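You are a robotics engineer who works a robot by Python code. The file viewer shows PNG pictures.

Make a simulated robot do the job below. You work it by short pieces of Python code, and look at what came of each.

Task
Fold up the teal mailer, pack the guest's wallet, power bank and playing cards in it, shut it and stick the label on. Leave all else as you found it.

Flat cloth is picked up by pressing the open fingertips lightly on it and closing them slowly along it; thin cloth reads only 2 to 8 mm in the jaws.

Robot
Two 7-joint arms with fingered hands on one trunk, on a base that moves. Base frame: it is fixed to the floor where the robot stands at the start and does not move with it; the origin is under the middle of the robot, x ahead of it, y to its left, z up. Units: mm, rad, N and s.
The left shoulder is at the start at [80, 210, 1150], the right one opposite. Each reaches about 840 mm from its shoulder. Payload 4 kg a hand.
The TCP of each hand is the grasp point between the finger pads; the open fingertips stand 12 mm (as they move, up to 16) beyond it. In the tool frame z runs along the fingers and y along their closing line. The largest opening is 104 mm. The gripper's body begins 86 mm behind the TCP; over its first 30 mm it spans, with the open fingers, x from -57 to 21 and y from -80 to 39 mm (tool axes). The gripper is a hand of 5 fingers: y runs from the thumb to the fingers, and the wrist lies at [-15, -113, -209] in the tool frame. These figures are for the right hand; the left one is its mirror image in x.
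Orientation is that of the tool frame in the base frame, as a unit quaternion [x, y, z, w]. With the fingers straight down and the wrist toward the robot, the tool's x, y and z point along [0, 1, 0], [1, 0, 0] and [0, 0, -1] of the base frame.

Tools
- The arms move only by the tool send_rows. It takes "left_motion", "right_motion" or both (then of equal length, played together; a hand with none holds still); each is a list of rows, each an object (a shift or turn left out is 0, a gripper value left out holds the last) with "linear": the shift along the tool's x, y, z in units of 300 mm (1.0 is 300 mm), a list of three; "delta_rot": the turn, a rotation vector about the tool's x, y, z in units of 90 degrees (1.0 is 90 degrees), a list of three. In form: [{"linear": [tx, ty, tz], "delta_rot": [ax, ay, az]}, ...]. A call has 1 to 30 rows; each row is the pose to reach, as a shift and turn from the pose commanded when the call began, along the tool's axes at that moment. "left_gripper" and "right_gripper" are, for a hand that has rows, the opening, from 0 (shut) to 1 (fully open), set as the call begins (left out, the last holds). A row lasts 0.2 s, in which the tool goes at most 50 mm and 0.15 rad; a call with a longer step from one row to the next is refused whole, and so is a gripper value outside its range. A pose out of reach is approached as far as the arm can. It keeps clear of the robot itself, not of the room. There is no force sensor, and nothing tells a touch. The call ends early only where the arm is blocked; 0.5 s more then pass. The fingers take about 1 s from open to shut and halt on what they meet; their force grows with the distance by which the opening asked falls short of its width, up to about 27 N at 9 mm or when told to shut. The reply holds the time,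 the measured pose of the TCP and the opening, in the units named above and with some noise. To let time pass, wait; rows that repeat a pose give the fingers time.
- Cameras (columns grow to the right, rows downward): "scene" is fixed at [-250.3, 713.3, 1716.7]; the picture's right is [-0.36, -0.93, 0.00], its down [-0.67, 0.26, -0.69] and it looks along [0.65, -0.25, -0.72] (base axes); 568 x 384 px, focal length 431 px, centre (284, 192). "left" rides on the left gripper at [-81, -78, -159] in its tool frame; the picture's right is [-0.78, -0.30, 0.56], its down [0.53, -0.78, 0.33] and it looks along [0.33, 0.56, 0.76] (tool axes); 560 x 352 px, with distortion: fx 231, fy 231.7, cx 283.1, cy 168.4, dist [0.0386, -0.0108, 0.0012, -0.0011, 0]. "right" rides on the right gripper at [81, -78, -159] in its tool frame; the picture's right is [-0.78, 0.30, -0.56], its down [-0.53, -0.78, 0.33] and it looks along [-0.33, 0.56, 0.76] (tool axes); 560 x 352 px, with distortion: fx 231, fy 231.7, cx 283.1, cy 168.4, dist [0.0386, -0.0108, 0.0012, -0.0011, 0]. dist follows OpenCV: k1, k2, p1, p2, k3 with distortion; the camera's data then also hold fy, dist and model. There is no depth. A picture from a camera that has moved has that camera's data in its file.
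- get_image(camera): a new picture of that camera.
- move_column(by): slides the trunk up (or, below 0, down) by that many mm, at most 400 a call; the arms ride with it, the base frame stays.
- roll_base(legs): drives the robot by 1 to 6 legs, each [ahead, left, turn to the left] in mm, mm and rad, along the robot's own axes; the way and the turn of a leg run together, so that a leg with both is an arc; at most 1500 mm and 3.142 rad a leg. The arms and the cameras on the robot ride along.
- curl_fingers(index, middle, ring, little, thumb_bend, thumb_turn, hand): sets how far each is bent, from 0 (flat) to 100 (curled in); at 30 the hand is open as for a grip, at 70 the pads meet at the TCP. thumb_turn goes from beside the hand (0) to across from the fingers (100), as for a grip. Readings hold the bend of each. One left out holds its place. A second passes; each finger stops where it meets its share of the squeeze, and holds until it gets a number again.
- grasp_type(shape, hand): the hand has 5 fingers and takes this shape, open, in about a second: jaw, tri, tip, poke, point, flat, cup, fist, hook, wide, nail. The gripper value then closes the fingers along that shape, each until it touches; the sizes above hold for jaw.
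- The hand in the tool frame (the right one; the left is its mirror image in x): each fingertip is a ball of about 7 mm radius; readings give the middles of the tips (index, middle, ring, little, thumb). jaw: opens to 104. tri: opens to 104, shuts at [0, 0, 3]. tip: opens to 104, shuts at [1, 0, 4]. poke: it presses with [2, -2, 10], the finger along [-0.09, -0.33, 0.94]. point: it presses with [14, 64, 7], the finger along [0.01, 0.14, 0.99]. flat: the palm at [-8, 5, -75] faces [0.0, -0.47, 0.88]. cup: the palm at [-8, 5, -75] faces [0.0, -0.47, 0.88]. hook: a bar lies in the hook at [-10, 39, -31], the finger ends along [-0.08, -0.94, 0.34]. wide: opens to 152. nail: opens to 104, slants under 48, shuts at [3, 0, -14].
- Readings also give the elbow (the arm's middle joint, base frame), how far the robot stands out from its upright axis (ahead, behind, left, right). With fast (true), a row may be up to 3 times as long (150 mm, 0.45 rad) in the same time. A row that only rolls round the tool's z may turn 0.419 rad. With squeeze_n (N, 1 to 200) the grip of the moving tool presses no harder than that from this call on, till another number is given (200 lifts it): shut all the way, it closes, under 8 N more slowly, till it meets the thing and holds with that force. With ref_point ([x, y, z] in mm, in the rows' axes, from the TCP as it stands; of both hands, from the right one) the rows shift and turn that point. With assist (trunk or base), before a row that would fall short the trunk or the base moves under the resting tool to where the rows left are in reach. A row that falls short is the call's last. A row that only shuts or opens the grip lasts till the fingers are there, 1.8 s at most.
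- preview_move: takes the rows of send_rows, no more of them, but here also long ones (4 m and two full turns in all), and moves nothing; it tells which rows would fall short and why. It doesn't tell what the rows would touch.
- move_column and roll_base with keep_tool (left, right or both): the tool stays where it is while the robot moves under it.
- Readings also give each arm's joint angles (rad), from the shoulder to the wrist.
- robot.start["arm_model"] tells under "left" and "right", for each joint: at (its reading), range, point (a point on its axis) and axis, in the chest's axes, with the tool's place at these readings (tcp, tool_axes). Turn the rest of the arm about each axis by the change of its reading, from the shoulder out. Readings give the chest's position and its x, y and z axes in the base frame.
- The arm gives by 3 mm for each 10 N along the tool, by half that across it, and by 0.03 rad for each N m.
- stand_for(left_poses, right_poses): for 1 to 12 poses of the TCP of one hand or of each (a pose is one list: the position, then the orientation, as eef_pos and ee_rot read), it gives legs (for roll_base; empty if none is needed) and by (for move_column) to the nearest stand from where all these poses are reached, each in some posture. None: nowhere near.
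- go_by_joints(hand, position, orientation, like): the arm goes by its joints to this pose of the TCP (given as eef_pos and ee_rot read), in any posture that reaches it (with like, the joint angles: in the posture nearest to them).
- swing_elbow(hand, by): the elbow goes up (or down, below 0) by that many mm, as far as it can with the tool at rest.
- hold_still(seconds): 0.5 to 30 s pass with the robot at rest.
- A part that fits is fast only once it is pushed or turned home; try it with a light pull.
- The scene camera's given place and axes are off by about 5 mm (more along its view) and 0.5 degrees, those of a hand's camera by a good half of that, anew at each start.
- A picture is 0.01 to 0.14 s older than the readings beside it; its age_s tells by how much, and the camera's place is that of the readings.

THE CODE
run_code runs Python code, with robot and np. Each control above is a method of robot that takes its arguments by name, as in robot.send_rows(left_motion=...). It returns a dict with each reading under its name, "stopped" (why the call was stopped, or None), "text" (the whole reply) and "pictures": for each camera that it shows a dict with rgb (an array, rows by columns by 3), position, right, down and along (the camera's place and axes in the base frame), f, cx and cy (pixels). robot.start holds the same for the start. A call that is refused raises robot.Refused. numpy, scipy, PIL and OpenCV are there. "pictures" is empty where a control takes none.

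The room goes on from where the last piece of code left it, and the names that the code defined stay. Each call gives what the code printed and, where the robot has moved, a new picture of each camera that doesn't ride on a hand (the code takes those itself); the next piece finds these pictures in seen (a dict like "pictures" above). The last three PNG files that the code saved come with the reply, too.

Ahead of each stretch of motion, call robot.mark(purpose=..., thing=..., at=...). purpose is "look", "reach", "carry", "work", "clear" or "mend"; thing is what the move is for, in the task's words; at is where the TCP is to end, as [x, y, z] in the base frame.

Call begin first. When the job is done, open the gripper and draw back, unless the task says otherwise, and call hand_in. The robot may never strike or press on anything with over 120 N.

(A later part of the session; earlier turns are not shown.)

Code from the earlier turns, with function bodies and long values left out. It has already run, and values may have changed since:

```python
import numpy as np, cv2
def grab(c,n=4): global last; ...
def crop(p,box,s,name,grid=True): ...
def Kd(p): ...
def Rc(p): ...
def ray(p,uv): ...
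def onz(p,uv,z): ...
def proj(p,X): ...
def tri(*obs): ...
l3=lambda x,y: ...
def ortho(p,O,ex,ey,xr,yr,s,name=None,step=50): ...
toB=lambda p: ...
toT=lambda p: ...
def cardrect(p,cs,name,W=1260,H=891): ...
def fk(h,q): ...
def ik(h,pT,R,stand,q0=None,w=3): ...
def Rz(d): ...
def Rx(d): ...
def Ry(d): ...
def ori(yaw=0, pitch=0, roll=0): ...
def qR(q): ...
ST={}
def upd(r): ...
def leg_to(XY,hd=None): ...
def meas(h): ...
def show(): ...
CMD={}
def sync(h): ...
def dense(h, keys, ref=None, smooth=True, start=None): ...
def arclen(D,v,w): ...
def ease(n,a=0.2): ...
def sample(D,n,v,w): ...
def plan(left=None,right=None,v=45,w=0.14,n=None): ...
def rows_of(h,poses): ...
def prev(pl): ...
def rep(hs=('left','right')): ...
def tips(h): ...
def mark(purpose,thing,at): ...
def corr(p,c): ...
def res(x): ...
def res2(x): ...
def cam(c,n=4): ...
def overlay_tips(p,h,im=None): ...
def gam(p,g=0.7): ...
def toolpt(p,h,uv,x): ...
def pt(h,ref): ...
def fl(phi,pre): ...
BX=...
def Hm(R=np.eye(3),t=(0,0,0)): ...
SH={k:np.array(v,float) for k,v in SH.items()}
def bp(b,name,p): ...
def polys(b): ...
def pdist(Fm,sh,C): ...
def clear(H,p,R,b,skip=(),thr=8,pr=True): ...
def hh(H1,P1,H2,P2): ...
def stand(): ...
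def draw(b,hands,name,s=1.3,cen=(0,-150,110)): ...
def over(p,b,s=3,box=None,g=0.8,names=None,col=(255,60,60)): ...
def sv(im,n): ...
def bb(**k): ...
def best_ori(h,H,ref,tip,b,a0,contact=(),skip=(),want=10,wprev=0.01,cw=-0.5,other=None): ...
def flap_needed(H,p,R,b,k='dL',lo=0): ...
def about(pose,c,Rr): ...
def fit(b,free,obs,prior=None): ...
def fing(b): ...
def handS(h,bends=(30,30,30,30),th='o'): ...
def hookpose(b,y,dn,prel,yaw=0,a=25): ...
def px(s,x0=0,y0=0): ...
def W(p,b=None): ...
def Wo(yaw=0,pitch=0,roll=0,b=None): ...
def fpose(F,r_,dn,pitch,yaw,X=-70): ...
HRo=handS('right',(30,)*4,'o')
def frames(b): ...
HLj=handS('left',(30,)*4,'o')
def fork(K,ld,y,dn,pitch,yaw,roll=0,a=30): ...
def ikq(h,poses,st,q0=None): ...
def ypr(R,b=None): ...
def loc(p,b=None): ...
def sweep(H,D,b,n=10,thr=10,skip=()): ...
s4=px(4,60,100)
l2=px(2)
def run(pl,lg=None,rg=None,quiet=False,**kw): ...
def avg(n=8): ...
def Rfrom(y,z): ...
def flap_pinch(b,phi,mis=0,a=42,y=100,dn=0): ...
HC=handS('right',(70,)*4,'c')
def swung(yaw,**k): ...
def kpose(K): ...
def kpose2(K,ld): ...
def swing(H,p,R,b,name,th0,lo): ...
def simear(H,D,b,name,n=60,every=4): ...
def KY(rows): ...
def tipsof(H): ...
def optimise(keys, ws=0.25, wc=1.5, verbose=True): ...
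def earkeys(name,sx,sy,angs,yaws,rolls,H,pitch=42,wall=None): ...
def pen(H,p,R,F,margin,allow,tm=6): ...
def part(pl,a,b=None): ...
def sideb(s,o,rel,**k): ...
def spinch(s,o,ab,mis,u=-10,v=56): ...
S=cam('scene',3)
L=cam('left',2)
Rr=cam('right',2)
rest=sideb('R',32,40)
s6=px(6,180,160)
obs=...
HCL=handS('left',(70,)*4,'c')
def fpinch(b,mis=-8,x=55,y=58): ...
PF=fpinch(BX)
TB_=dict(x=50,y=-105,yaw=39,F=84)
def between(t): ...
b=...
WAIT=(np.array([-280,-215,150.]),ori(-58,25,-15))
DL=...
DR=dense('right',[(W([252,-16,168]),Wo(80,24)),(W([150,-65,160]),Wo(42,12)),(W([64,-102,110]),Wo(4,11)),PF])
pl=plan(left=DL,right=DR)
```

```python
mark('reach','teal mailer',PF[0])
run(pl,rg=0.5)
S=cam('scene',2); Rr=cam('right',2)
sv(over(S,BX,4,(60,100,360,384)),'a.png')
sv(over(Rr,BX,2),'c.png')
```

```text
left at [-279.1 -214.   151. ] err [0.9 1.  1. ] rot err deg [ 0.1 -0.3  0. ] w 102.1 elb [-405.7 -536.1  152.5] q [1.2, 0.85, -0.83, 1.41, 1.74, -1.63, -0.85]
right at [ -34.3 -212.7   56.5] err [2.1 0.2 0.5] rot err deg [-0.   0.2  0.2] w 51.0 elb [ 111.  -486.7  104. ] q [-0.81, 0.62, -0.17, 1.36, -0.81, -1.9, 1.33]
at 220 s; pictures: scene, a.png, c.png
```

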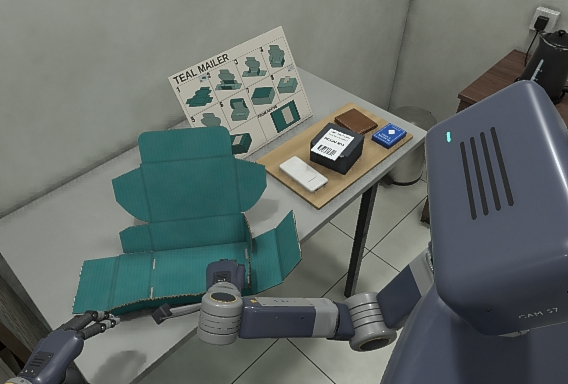

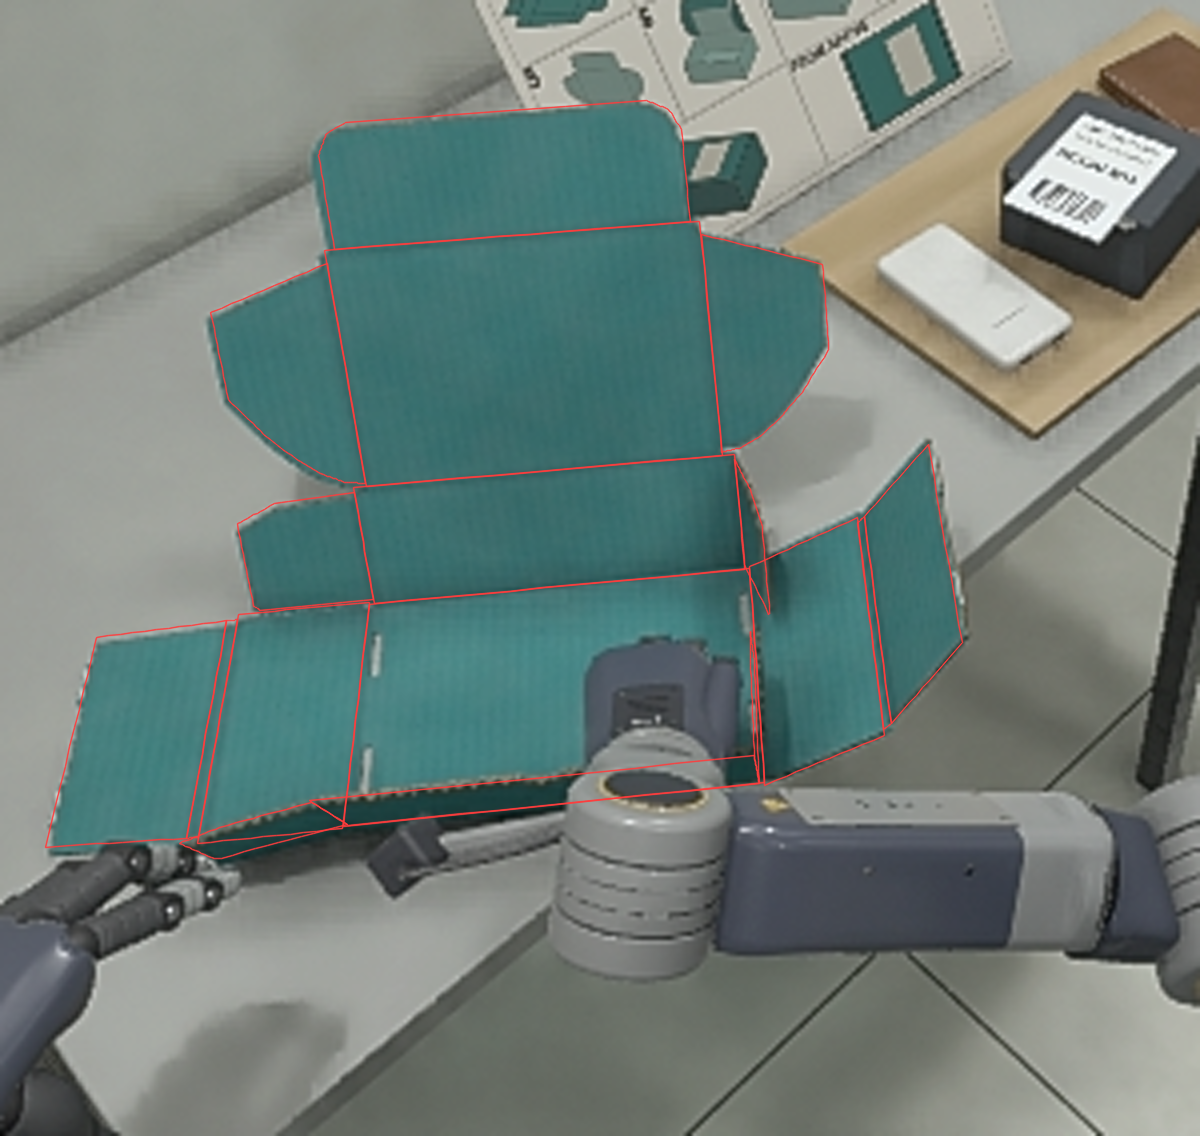

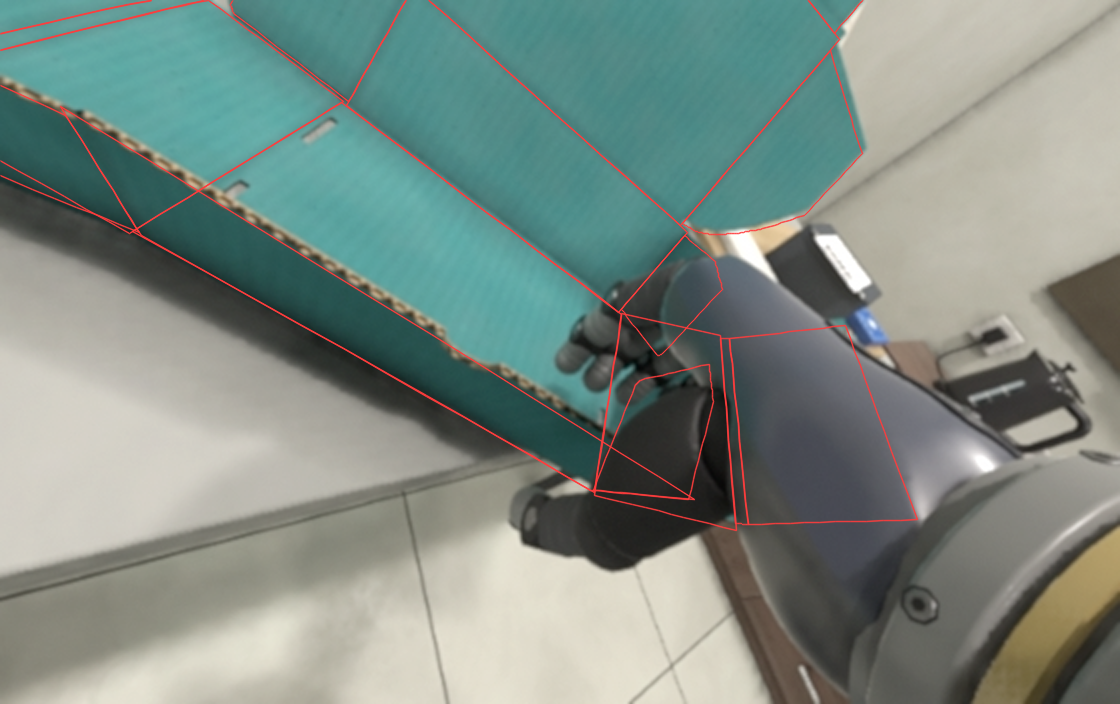

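```python
keys=[fpinch(between(t),y=58.7) for t in np.linspace(0,1,7)[1:]]
pl=plan(right=dense('right',keys),v=35,w=0.12); prev(pl)
mark('carry','teal mailer',keys[-1][0])
run({'right':[CMD['right']]},rg=0.0,squeeze_n=18)
if ST['right_width']>8: run({'right':[CMD['right']]*2})
run(pl)
b=between(1)
S=cam('scene',2); L=cam('left',2); Rr=cam('right',2)
sv(over(S,b,4,(60,100,360,384)),'a.png')
sv(over(L,b,2),'b.png')
sv(over(Rr,b,2),'c.png')
```

```text
preview 14 rows: every row is in reach
right fingertips at the last pose, as now bent (base frame): [[405.0, 566.0, 896.0], [421.0, 558.0, 896.0], [436.0, 551.0, 900.0], [449.0, 546.0, 912.0], [381.0, 504.0, 899.0]]
right at [ -34.7 -212.9   56.6] err [1.7 0.1 0.6] rot err deg [-0.   0.2  0.3] w 0.1 elb [ 111.  -486.7  104. ] q [-0.81, 0.62, -0.17, 1.36, -0.81, -1.9, 1.33]
right at [ 143.3 -134.5   61. ] err [-1.5  0.1  1.1] rot err deg [ 0.5  0.2 -0.2] w 0.1 elb [ 215.1 -454.1   97. ] q [-0.05, 0.57, 0.08, 1.57, 0.34, -1.64, -0.59]
at 226 s; pictures: scene, a.png, b.png, c.png
```

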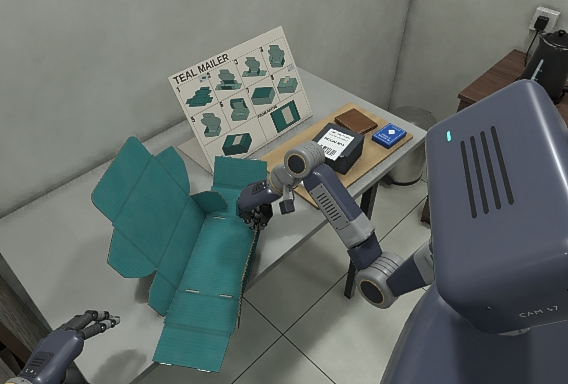

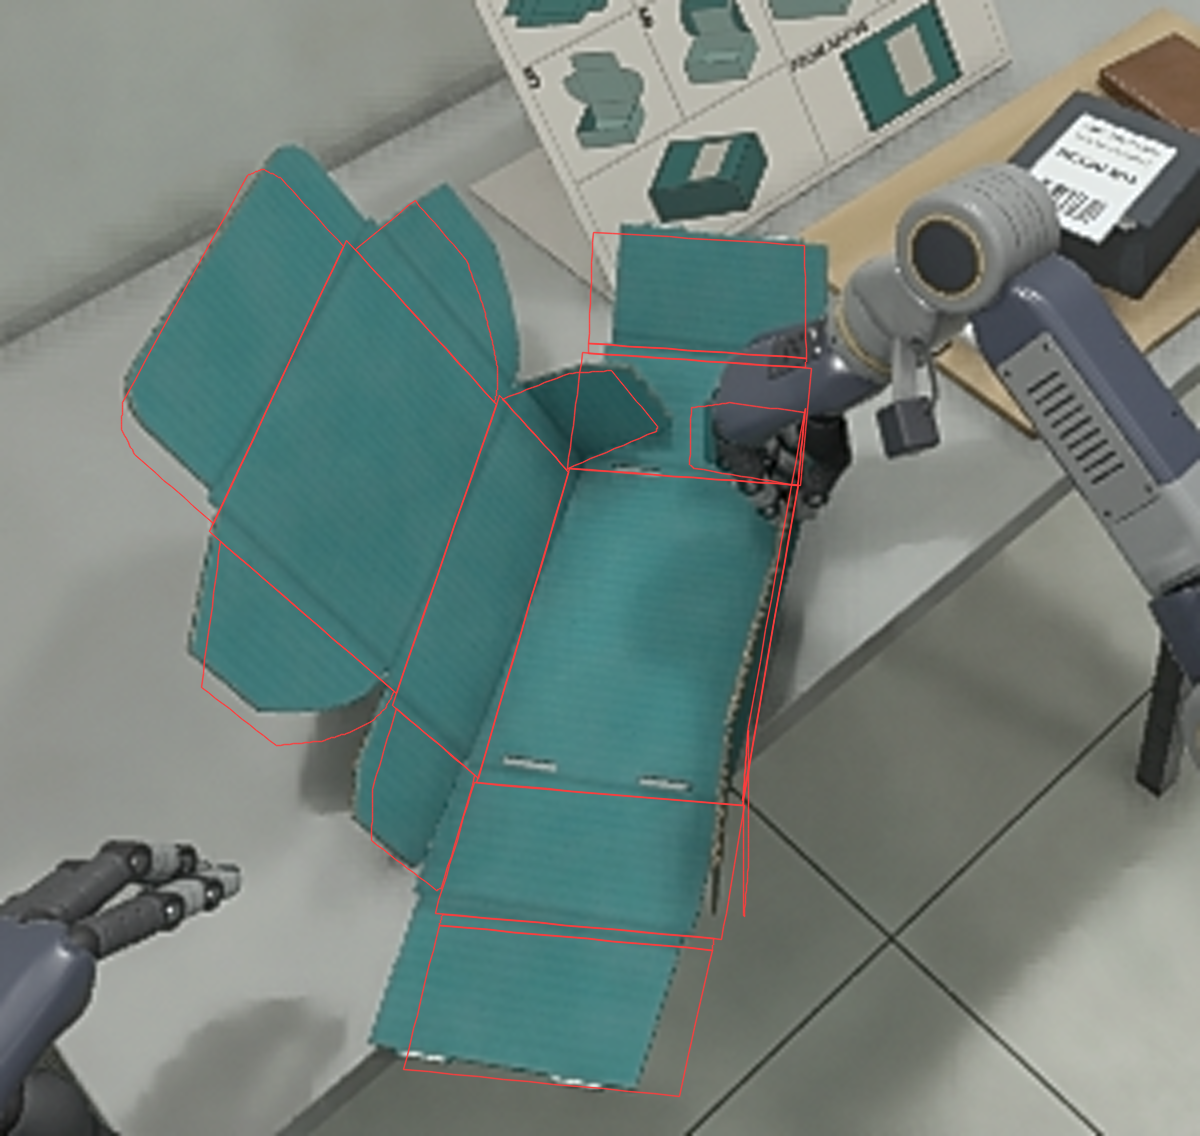

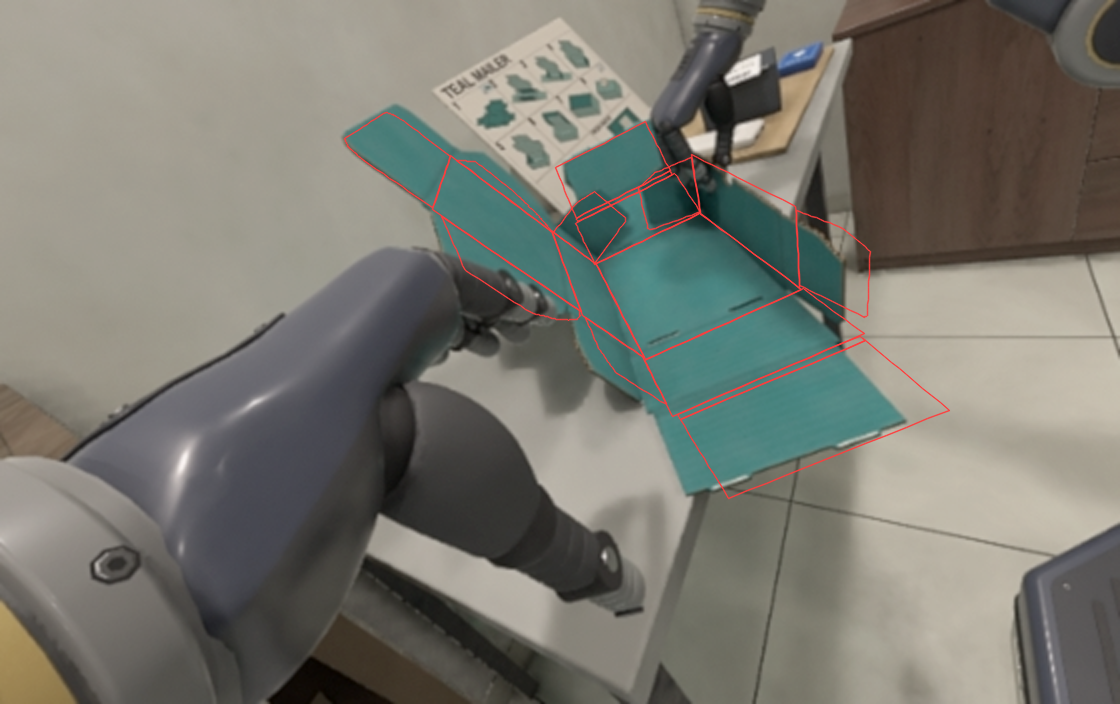

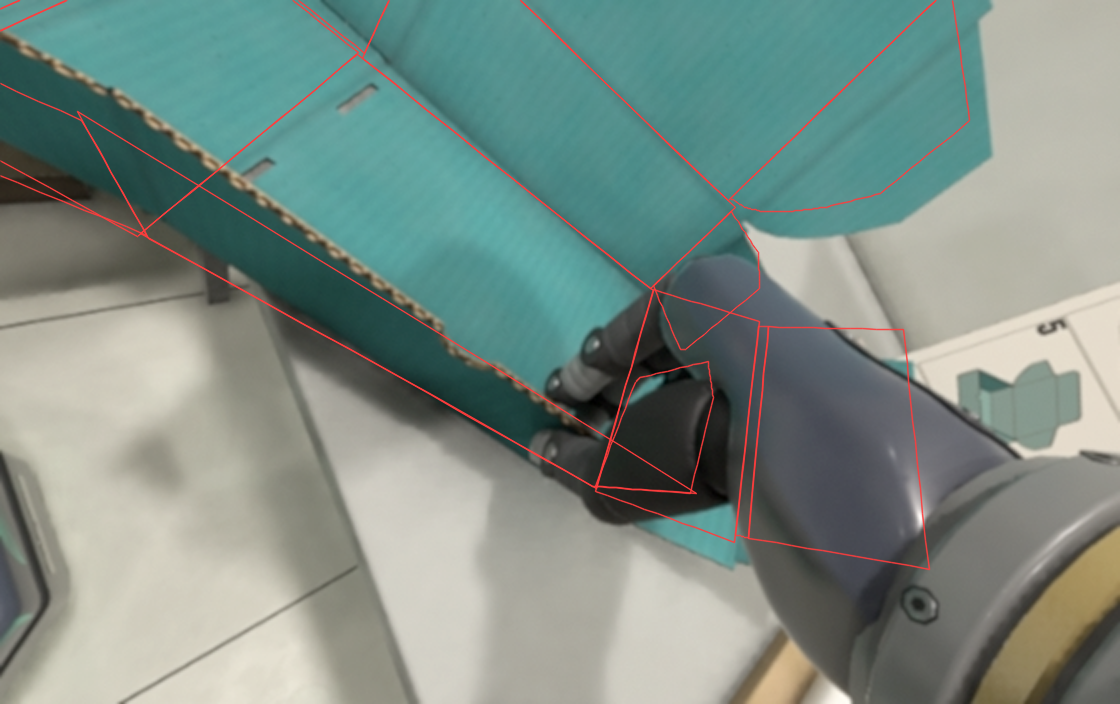

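```python
obs=[(S,'floor',(-112,41),s4(529,764)),(S,'floor',(-112,-41),s4(665,783)),(S,'floor',(112,41),s4(637,468)),(S,'iL',(70.5,77),s4(369,1043)),(S,'iL',(-70.5,77),s4(636,1089)),
(S,'iR',(-70.5,77),s4(621,225)),(S,'iR',(70.5,77),s4(828,246)),(S,'dL',(-70,117),s4(188,650)),(S,'dR',(70,117),s4(447,183)),(S,'lid',(107.5,149),s4(371,217)),(S,'eKL',(-72,62),s4(353,816)),
(L,'iL',(70.5,77),l2(687,495)),(L,'iL',(-70.5,77),l2(906,422)),(L,'floor',(-112,-41),l2(746,304)),(Rr,'floor',(-112,41),l2(358,98)),(Rr,'dR',(70,117),l2(992,156))]
b=fit(between(1),['x','y','yaw','K','sR'],obs)
sv(over(S,b,4,(60,100,360,384)),'a.png')
for nm,p in(('pinch',(-260,-10,0)),('thumb',(-268,-10,-25)),('slotF',(-112,-41,0)),('ear',(-162,-130,0))): print(nm,W(p,b))
```

```text
{'x': 54.5, 'y': -100.1, 'yaw': 34.5, 'K': 64.5, 'sR': 22.5} rms 0.48
pinch [-154.  -255.7    0. ]
thumb [-160.6 -260.3  -25. ]
slotF [ -14.5 -197.4    0. ]
ear [  -5.2 -299.     0. ]
at 226 s; pictures: a.png
```

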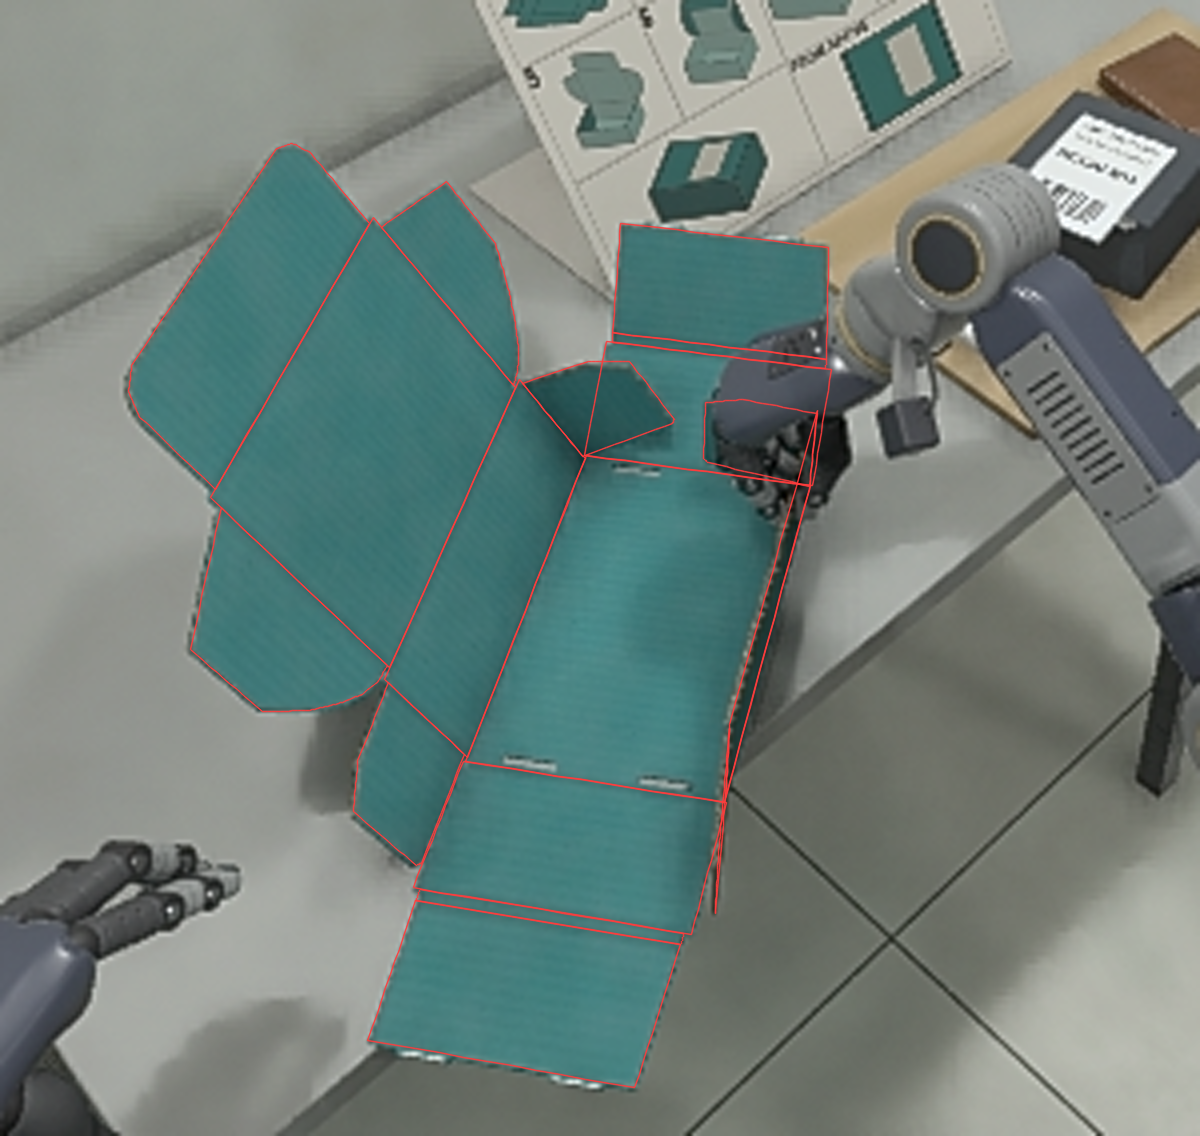

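```python
BX.update(b); BX['F']=80
HOLDR=(W([42,-12,4.5]),Wo(45,0.5))
DR=dense('right',[(W([56,-86,104]),Wo(8,2)),(W([48,-30,104]),Wo(36,1)),(W([42,-13,45]),HOLDR[1]),(W([42,-12,17]),HOLDR[1])])
sweep(HRo,DR,BX,n=12,thr=12)
ks=earkeys('eKL',-1,1,(0,25,55,90,120,150),(-85,-85,-85,-85,-82,-80),(-25,-22,-15,-8,-4,0),HCL,wall=('K',(0,13,12,5,-1)))
E3=optimise(ks)
appL=[(W([-262,70,120]),Wo(-96,33,-25)),(W([-215,125,50]),E3[0][1]),(E3[0][0]+Rz(BX['yaw'])@[-6,9,3],E3[0][1])]
DL=dense('left',appL); sweep(HCL,DL,BX,n=10,thr=12)
pl=plan(left=DL,right=DR); prev(pl); prev(plan(left=dense('left',appL+E3),v=50))
print([hh(HCL,P,HRo,HOLDR)[0] for P in E3])
```

```text
0 [ 55. -80.  60.] 
   36 [ 56. -85.  92.] 
   73 [ 56. -86. 104.] 
   109 [ 55. -81. 104.] 
   145 [ 54. -71. 104.] 
   181 [ 53. -59. 104.] 
   218 [ 51. -46. 104.] 
   254 [ 49. -34. 104.] 
   290 [ 47. -26.  99.] 
   326 [ 43. -17.  73.] 
   363 [ 42. -13.  42.] 
   399 [ 42. -12.  17.] floor:4(thumb3) table:6(thumb3)
0 [-179.  107.   27.  -98.   38.  -38.] eKL:2(index3) table:5(little3) shelf:-21(wrist)
25 [-178.   71.   26.  -92.   43.  -30.] eKL:0(index3)
55 [-163.   46.   32.  -86.   46.  -21.] eKL:0(index3)
90 [-131.   31.   42.  -81.   47.  -11.] eKL:-1(index3)
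120 [-95.  18.  43. -75.  46.  -0.] eKL:-0(ring3)
150 [-66.  32.  32. -67.  45.  11.] eKL:-0(ring3)
   0 [-341.   95.  150.] 
   44 [-313.   80.  144.] 
   89 [-287.   71.  136.] 
   133 [-268.   68.  126.] 
   177 [-257.   74.  114.] 
   222 [-245.   89.   97.] 
   266 [-232.  106.   77.] 
   310 [-220.  121.   59.] shelf:-7(wrist)
   355 [-208.  125.   43.] shelf:-19(wrist)
   399 [-185.  116.   30.] eKL:8(index3) table:8(little3) shelf:-25(wrist)
preview 8 rows: every row is in reach
left fingertips at the last pose, as now bent (base frame): [[340.0, 806.0, 902.0], [349.0, 815.0, 891.0], [358.0, 829.0, 884.0], [360.0, 854.0, 886.0], [242.0, 836.0, 841.0]]
right fingertips at the last pose, as now bent (base frame): [[411.0, 600.0, 854.0], [430.0, 605.0, 855.0], [446.0, 606.0, 858.0], [461.0, 610.0, 871.0], [421.0, 589.0, 855.0]]
preview 15 rows: every row is in reach
left fingertips at the last pose, as now bent (base frame): [[392.0, 671.0, 911.0], [396.0, 688.0, 914.0], [396.0, 704.0, 921.0], [381.0, 718.0, 936.0], [313.0, 705.0, 830.0]]
[172, 159, 140, 108, 71, 41]
at 226 s; pictures: scene
```

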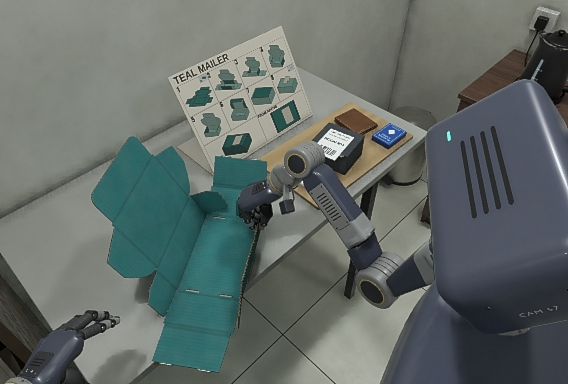

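```python
_pen=pen
def pen(H,p,R,F,margin,allow,tm=6):
    A,N=H; C=p+A[:,:3]@R.T
    d=np.linalg.norm(np.maximum(np.c_[C[:,0]+376,-107-C[:,1],C[:,2]-236],0),axis=1)-A[:,3]
    return np.r_[_pen(H,p,R,F,margin,allow,tm),max(32-d.min(),0)]
ks=earkeys('eKL',-1,1,(0,25,55,90,120,150),(-75,-78,-80,-80,-78,-74),(-25,-22,-15,-8,-4,0),HCL,wall=('K',(0,13,12,5,-1)))
ks[0]['margin']=4
E3=optimise(ks)
print([clear(HCL,*P,k['b'],thr=45,skip=SH.keys()) for P,k in zip(E3,ks)])
appL=[(W([-262,75,115]),Wo(-88,34,-22)),(W([-218,122,50]),E3[0][1]),(E3[0][0]+Rz(BX['yaw'])@[-6,9,3],E3[0][1])]
DL=dense('left',appL); sweep(HCL,DL,BX,n=10,thr=30)
pl=plan(left=DL,right=DR); prev(pl); prev(plan(left=dense('left',appL+E3),v=50))
simear(HCL,dense('left',E3,start=appL[-1]),bb(K=72),'eKL',every=6)
```

```text
0 [-181.  105.   26.  -83.   34.  -37.] eKL:1(index3) table:5(little3)
25 [-179.   70.   26.  -82.   41.  -31.] eKL:0(index3)
55 [-163.   45.   32.  -80.   45.  -22.] eKL:0(index3)
90 [-132.   32.   41.  -77.   46.  -12.] eKL:-0(index3)
120 [-95.  21.  44. -72.  46.  -2.] eKL:-1(middle3)
150 [-65.  33.  33. -65.  46.   9.] eKL:-0(ring3)
['table:5(little3) shelf:32(wrist)', 'table:8(ring3)', 'table:17(thumb3)', 'table:25(thumb3)', 'table:27(thumb3)', 'table:16(thumb3)']
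   0 [-341.   95.  150.] 
   44 [-314.   83.  143.] 
   89 [-290.   75.  134.] 
   133 [-270.   73.  123.] 
   177 [-258.   78.  110.] 
   222 [-246.   91.   93.] 
   266 [-234.  106.   75.] 
   310 [-222.  119.   57.] eKL:21(index3)
   355 [-209.  122.   42.] eKL:15(index3) table:21(little3)
   399 [-187.  114.   29.] eKL:8(index3) oL:29(thumb3) table:8(little3) shelf:27(wrist)
preview 8 rows: every row is in reach
left fingertips at the last pose, as now bent (base frame): [[341.0, 814.0, 899.0], [348.0, 826.0, 889.0], [353.0, 841.0, 882.0], [349.0, 866.0, 885.0], [238.0, 824.0, 843.0]]
right fingertips at the last pose, as now bent (base frame): [[411.0, 600.0, 854.0], [430.0, 605.0, 855.0], [446.0, 606.0, 858.0], [461.0, 610.0, 871.0], [421.0, 589.0, 855.0]]
preview 14 rows: every row is in reach
left fingertips at the last pose, as now bent (base frame): [[394.0, 674.0, 913.0], [397.0, 690.0, 915.0], [396.0, 707.0, 921.0], [381.0, 721.0, 936.0], [313.0, 702.0, 831.0]]
   0 [-187.  114.   29.] 0 free | table:8(little3)
   41 [-179.   90.   26.] 8 index3 at [-55.  31.  -9.] | table:6(ring3)
   81 [-179.   70.   26.] 27 index3 at [-58.  24.  -9.] | oL:9(thumb3) table:8(ring3)
   122 [-171.   54.   29.] 44 index3 at [-58.  22.  -9.] | 
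   162 [-159.   43.   34.] 62 index3 at [-58.  23. -10.] | 
   203 [-141.   35.   40.] 81 index3 at [-57.  26.  -9.] | 
   243 [-123.   29.   42.] 99 index3 at [-62.  26.  -9.] | 
   284 [-104.   22.   43.] 116 middle3 at [-54.  28.  -9.] | 
   325 [-89.  21.  43.] 129 ring3 at [-46.  36.  -9.] | 
   365 [-75.  25.  39.] 142 ring3 at [-50.  35.  -9.] | 
   399 [-65.  33.  33.] 155 ring3 at [-52.  33.  -9.] | 
max 155
at 226 s; pictures: scene
```

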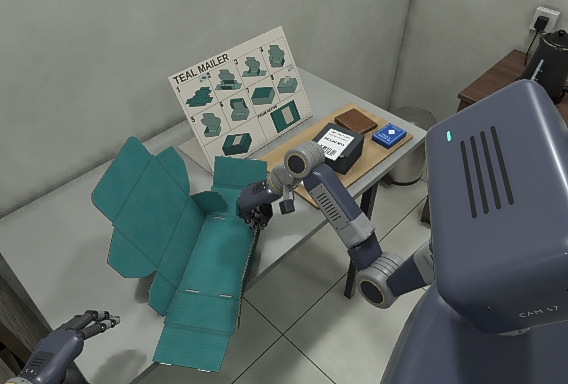

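```python
pl=plan(left=DL,right=DR,v=35)
pl['right']=[CMD['right']]+pl['right']+[(HOLDR[0]+[0,0,6],HOLDR[1]),HOLDR]
pl['left']=sample(DL,len(pl['right']),35,0.14)
mark('reach','teal mailer',appL[-1][0])
run(pl,lg=0.0,rg=1.0,squeeze_n=200)
print(loc(tips('right')),ST['right_bend'])
S=cam('scene',2); L=cam('left',1); Rr=cam('right',1)
sv(over(S,BX,4,(60,100,360,384)),'a.png')
sv(over(L,BX,2),'b.png')
sv(over(Rr,BX,2),'c.png')
```

```text
left at [-162.9 -111.6   31.8] err [0.9 0.8 2.5] rot err deg [0.2 0.1 0.1] w 0.0 elb [-333.9 -492.1  114.8] q [0.81, 0.66, -0.81, 1.0, 1.78, -1.2, -0.89]
right at [ 95.5 -85.5  10.8] err [-0.4  0.7  6.3] rot err deg [0.8 1.3 0. ] w 90.7 elb [ 219.7 -386.2  143.7] q [-0.01, 0.84, 0.01, 0.9, 0.66, -1.58, -1.32]
[[ -4.6  25.9   9.3]
 [  8.4  38.3   9.4]
 [ 18.9  51.   13.6]
 [ 32.7  59.3  32.3]
 [ 81.9 -51.4   8.1]] [31.0, 30.0, 30.0, 31.0, 38.0, 97.0]
at 232 s; pictures: scene, a.png, b.png, c.png
```

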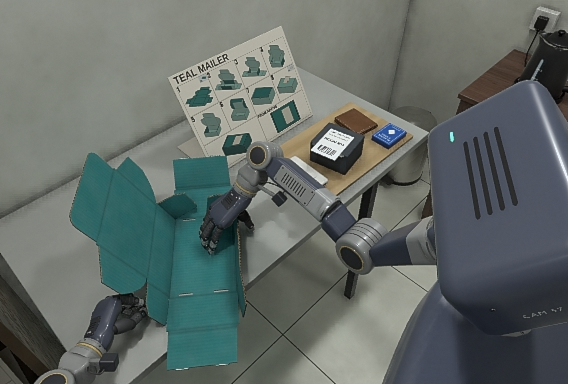

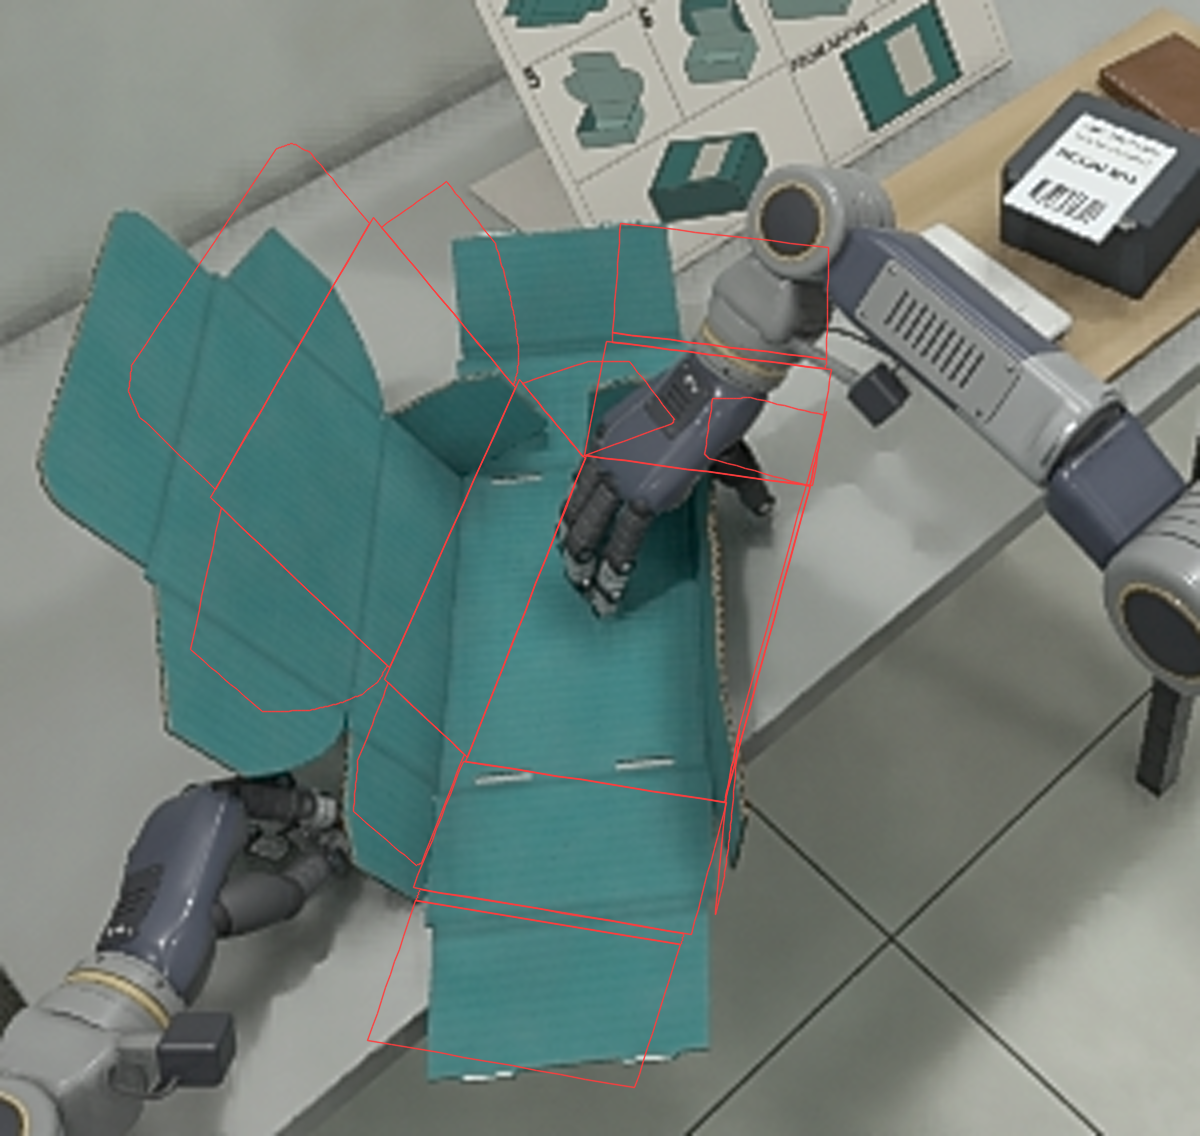

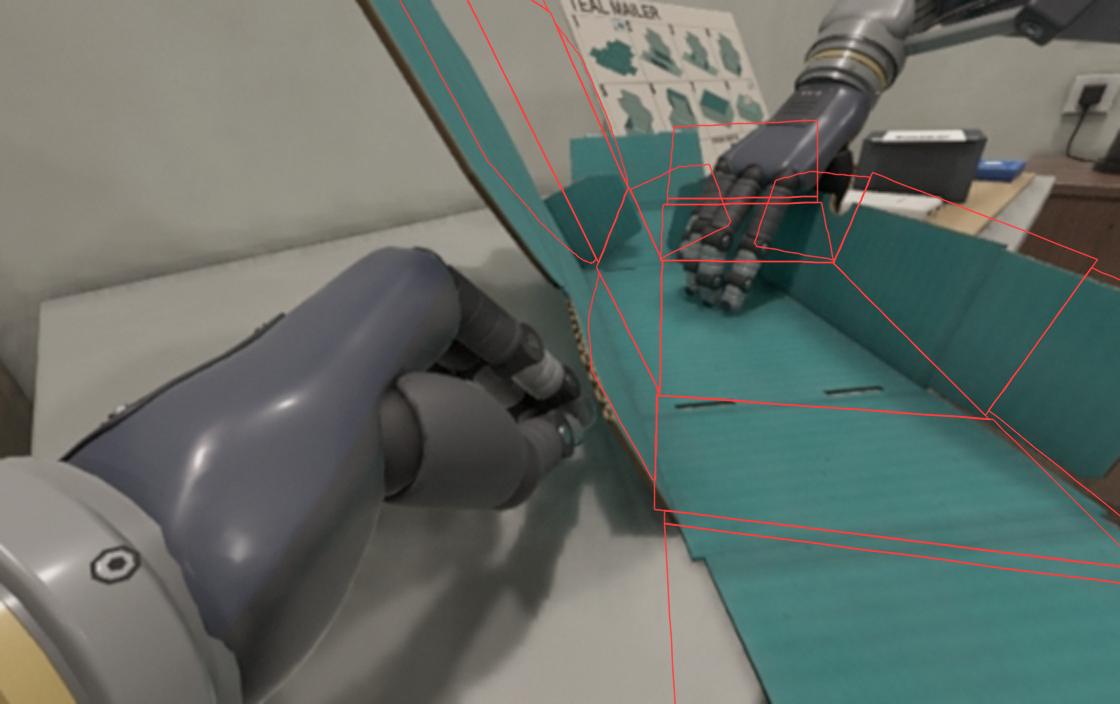

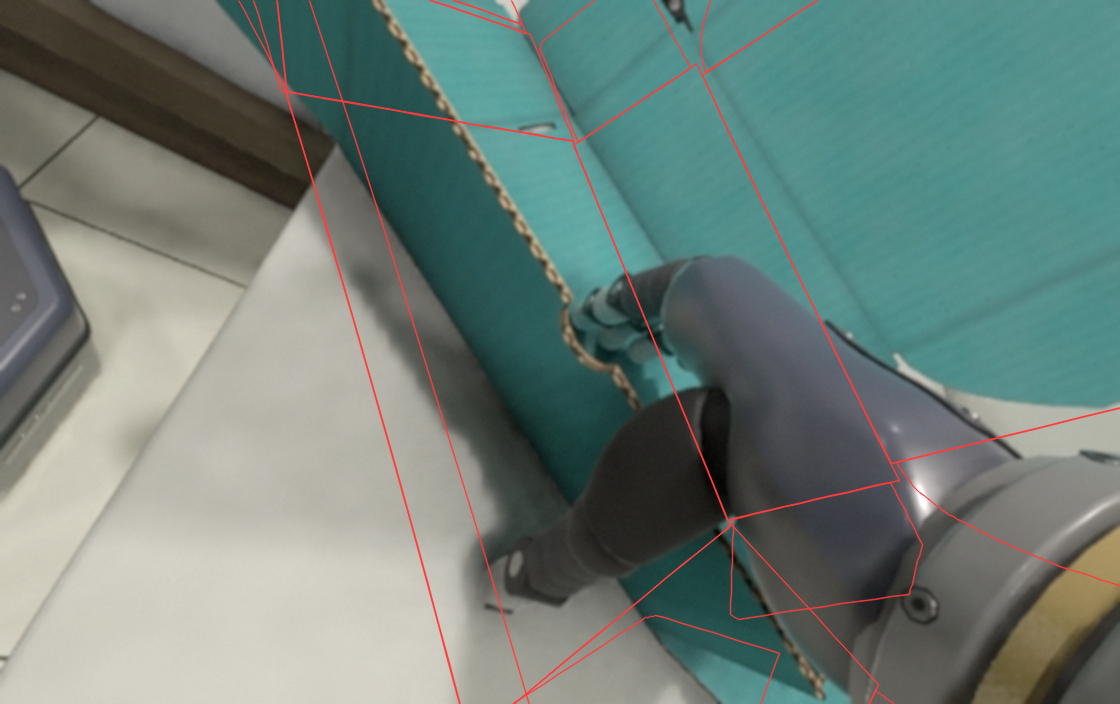

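```python
obs=[(S,'floor',(-112,41),s4(503,778)),(S,'floor',(-112,-41),s4(646,763)),(S,'floor',(112,41),s4(516,479)),(S,'iL',(70.5,77),s4(428,1080)),(S,'iL',(-70.5,77),s4(708,1048)),
(S,'iR',(-70.5,77),s4(452,240)),(S,'iR',(70.5,77),s4(669,222)),(S,'dL',(-70,117),s4(166,729)),(S,'dR',(70,117),s4(274,227)),(S,'lid',(-107.5,149),s4(144,574)),(S,'K',(107.5,79),s4(383,416)),
(L,'floor',(-112,41),l2(705,404)),(L,'floor',(-112,-41),l2(853,390)),(L,'F',(115,79),l2(1005,246)),(Rr,'floor',(-112,41),l2(537,128)),(Rr,'F',(-115,79),l2(822,697)),(S,'eKR',(71,4),s4(548,425)),(S,'eFR',(-72,62),s4(590,388))]
b=fit(bb(x=10,y=-70,yaw=50),['x','y','yaw','K','sR','F','eKR','eFR'],obs)
sv(over(S,b,4,(60,100,360,384)),'a.png'); sv(over(L,b,2),'b.png'); sv(over(Rr,b,2),'c.png')
print(loc(tips('right'),b),ypr(meas('right')[1],b)); print(clear(HRo,*meas('right'),b,thr=15)); print(loc(meas('left')[0],b),ypr(meas('left')[1],b),clear(HCL,*meas('left'),b,thr=15))
for nm,p in(('pinch',(-260,-10,0)),('slotF',(-112,-41,0)),('ear',(-162,-130,0))): print(nm,W(p,b))
```

```text
{'x': 25.2, 'y': -65.8, 'yaw': 50.7, 'K': 63.7, 'sR': 24.0, 'F': 79.4, 'eKR': 82.0, 'eFR': 88.2} rms 0.7
[[  -5.1  -18.3    9.3]
 [  10.7  -10.     9.4]
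 [  24.4   -0.6   13.6]
 [  39.9    3.5   32.3]
 [  56.5 -116.5    8.1]] [28.9  1.9 -0.6]
floor:-0(index3) F:-18(thenar) table:-2(thumb3)
[-154.7  116.4   31.8] [-99.3  34.4 -36.3] eKL:7(index3) dL:14(palm) table:11(little3)
pinch [-131.9 -273.2    0. ]
slotF [ -14.1 -178.4    0. ]
ear [  23.  -273.5    0. ]
at 232 s; pictures: a.png, b.png, c.png
```

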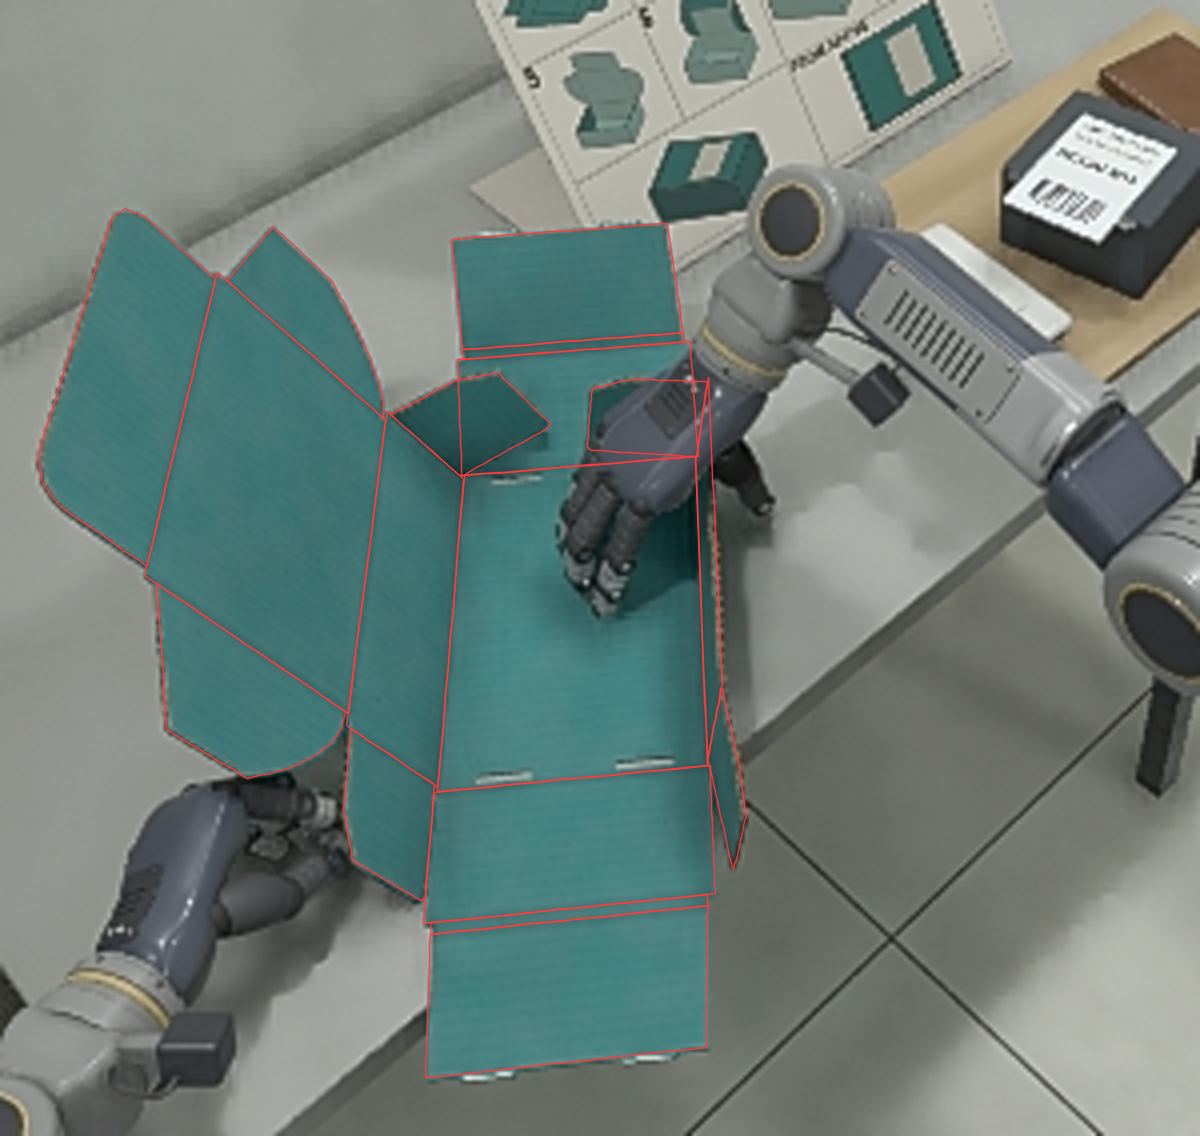

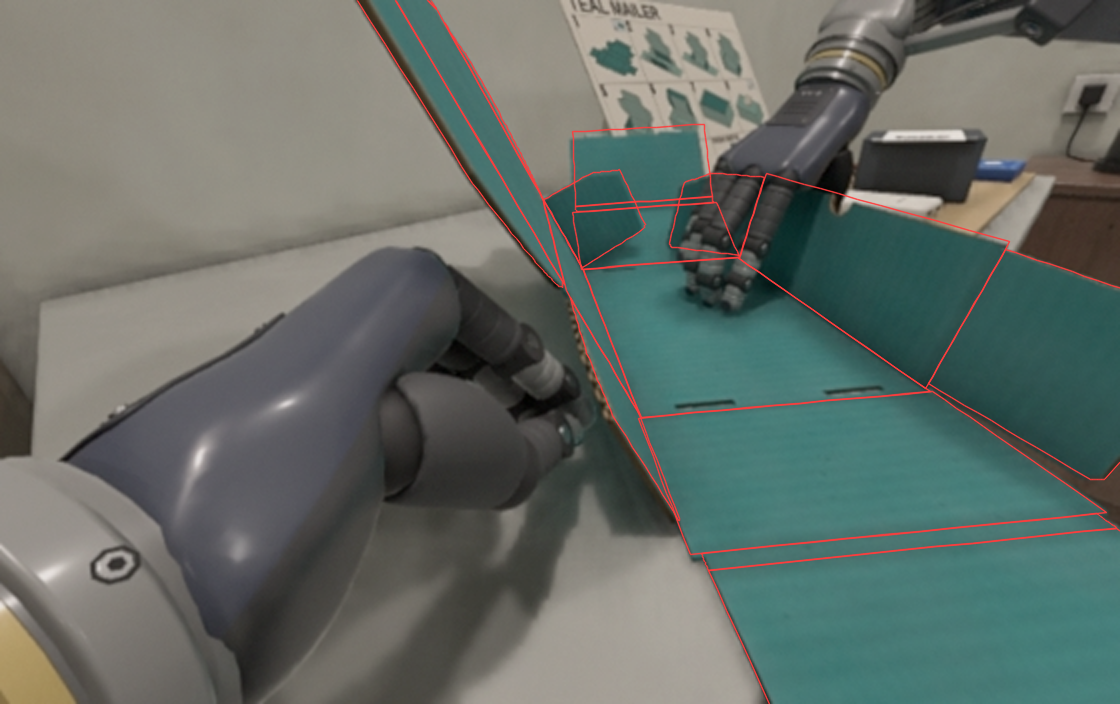

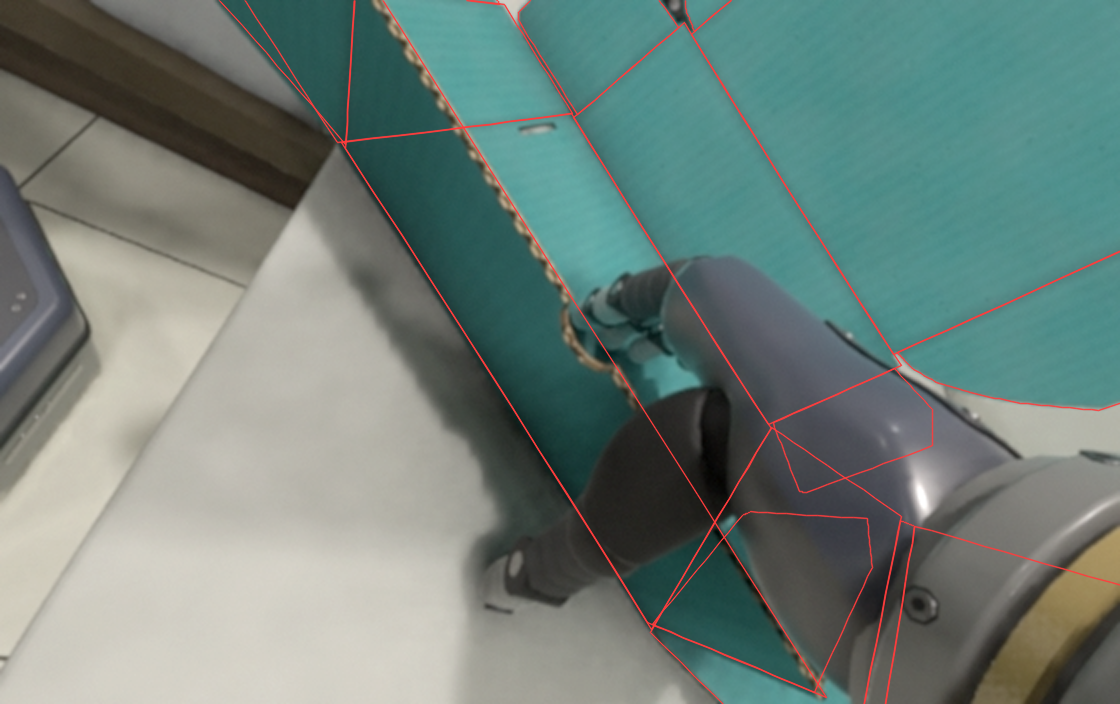

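```python
BX.update(b)
HOLDR=(W([45,-8,4.5]),Wo(36,0.6))
print(clear(HRo,*HOLDR,BX,thr=25))
DR=dense('right',[(W([27,-66,60]),Wo(29,1)),(W([29,-62,106]),Wo(30,1)),(W([42,-20,106]),Wo(35,1)),(W([45,-8,60]),HOLDR[1]),(W([45,-8,17]),HOLDR[1])])
sweep(HRo,DR,BX,n=12,thr=12)
ks=earkeys('eKL',-1,1,(0,25,55,90,120,150),(-95,-92,-88,-85,-82,-78),(-25,-22,-15,-8,-4,0),HCL,wall=('K',(0,13,12,5,-1)))
ks[0]['margin']=4
E3=optimise(ks)
print([clear(HCL,*P,k['b'],thr=45,skip=SH.keys()) for P,k in zip(E3,ks)], [hh(HCL,P,HRo,HOLDR)[0] for P in E3])
DL=dense('left',[(E3[0][0]+Rz(BX['yaw'])@[0,7,2],E3[0][1])]); sweep(HCL,DL,BX,n=4,thr=30)
pl=plan(left=DL,right=DR,v=35); prev(pl); prev(plan(left=dense('left',E3),v=50))
```

```text
floor:-9(thumb3) F:11(thumb3) K:10(little3) table:-7(thumb3)
   0 [ 29. -68.   4.] floor:-8(index3) F:-19(thenar) table:-7(thumb3)
   36 [ 28. -67.  26.] F:-13(thenar)
   73 [ 27. -66.  48.] F:9(thumb2)
   109 [ 27. -66.  70.] 
   145 [ 28. -64.  97.] 
   181 [ 30. -60. 106.] 
   218 [ 37. -35. 106.] 
   254 [ 42. -18. 105.] 
   290 [ 44. -11.  86.] 
   326 [45. -8. 60.] 
   363 [45. -8. 39.] 
   399 [45. -8. 17.] floor:4(thumb3) table:6(thumb3)
0 [-178.  107.   24. -109.   47.  -32.] eKL:1(index3) table:5(little3)
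25 [-177.   72.   26.  -99.   48.  -27.] eKL:0(index3)
55 [-162.   47.   33.  -90.   48.  -20.] eKL:0(index3)
90 [-131.   31.   42.  -83.   47.  -11.] eKL:-1(index3)
120 [-95.  19.  43. -75.  46.  -1.] eKL:-0(ring3)
150 [-66.  33.  33. -66.  44.  10.] eKL:-0(ring3)
['table:5(little3)', 'table:10(thumb3)', 'table:17(thumb3)', 'table:26(thumb3)', 'table:27(thumb3)', 'table:17(thumb3)'] [176, 165, 147, 116, 80, 48]
   0 [-156.  117.   29.] K:29(index3) eKL:8(index3) dL:16(palm) table:8(little3) shelf:27(wrist)
   133 [-163.  116.   28.] eKL:8(index3) dL:20(palm) table:8(little3)
   266 [-171.  115.   27.] eKL:7(index3) dL:26(palm) oL:30(thumb3) table:7(little3)
   399 [-178.  114.   26.] eKL:7(index3) oL:28(thumb3) table:7(little3)
preview 8 rows: every row is in reach
left fingertips at the last pose, as now bent (base frame): [[270.0, 819.0, 871.0], [276.0, 831.0, 861.0], [283.0, 845.0, 855.0], [288.0, 864.0, 855.0], [270.0, 827.0, 866.0]]
right fingertips at the last pose, as now bent (base frame): [[425.0, 704.0, 856.0], [440.0, 711.0, 855.0], [456.0, 717.0, 859.0], [471.0, 720.0, 878.0], [472.0, 596.0, 856.0]]
preview 11 rows: every row is in reach
left fingertips at the last pose, as now bent (base frame): [[362.0, 714.0, 874.0], [357.0, 730.0, 876.0], [354.0, 745.0, 881.0], [345.0, 758.0, 895.0], [356.0, 721.0, 874.0]]
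at 234 s; pictures: scene
```

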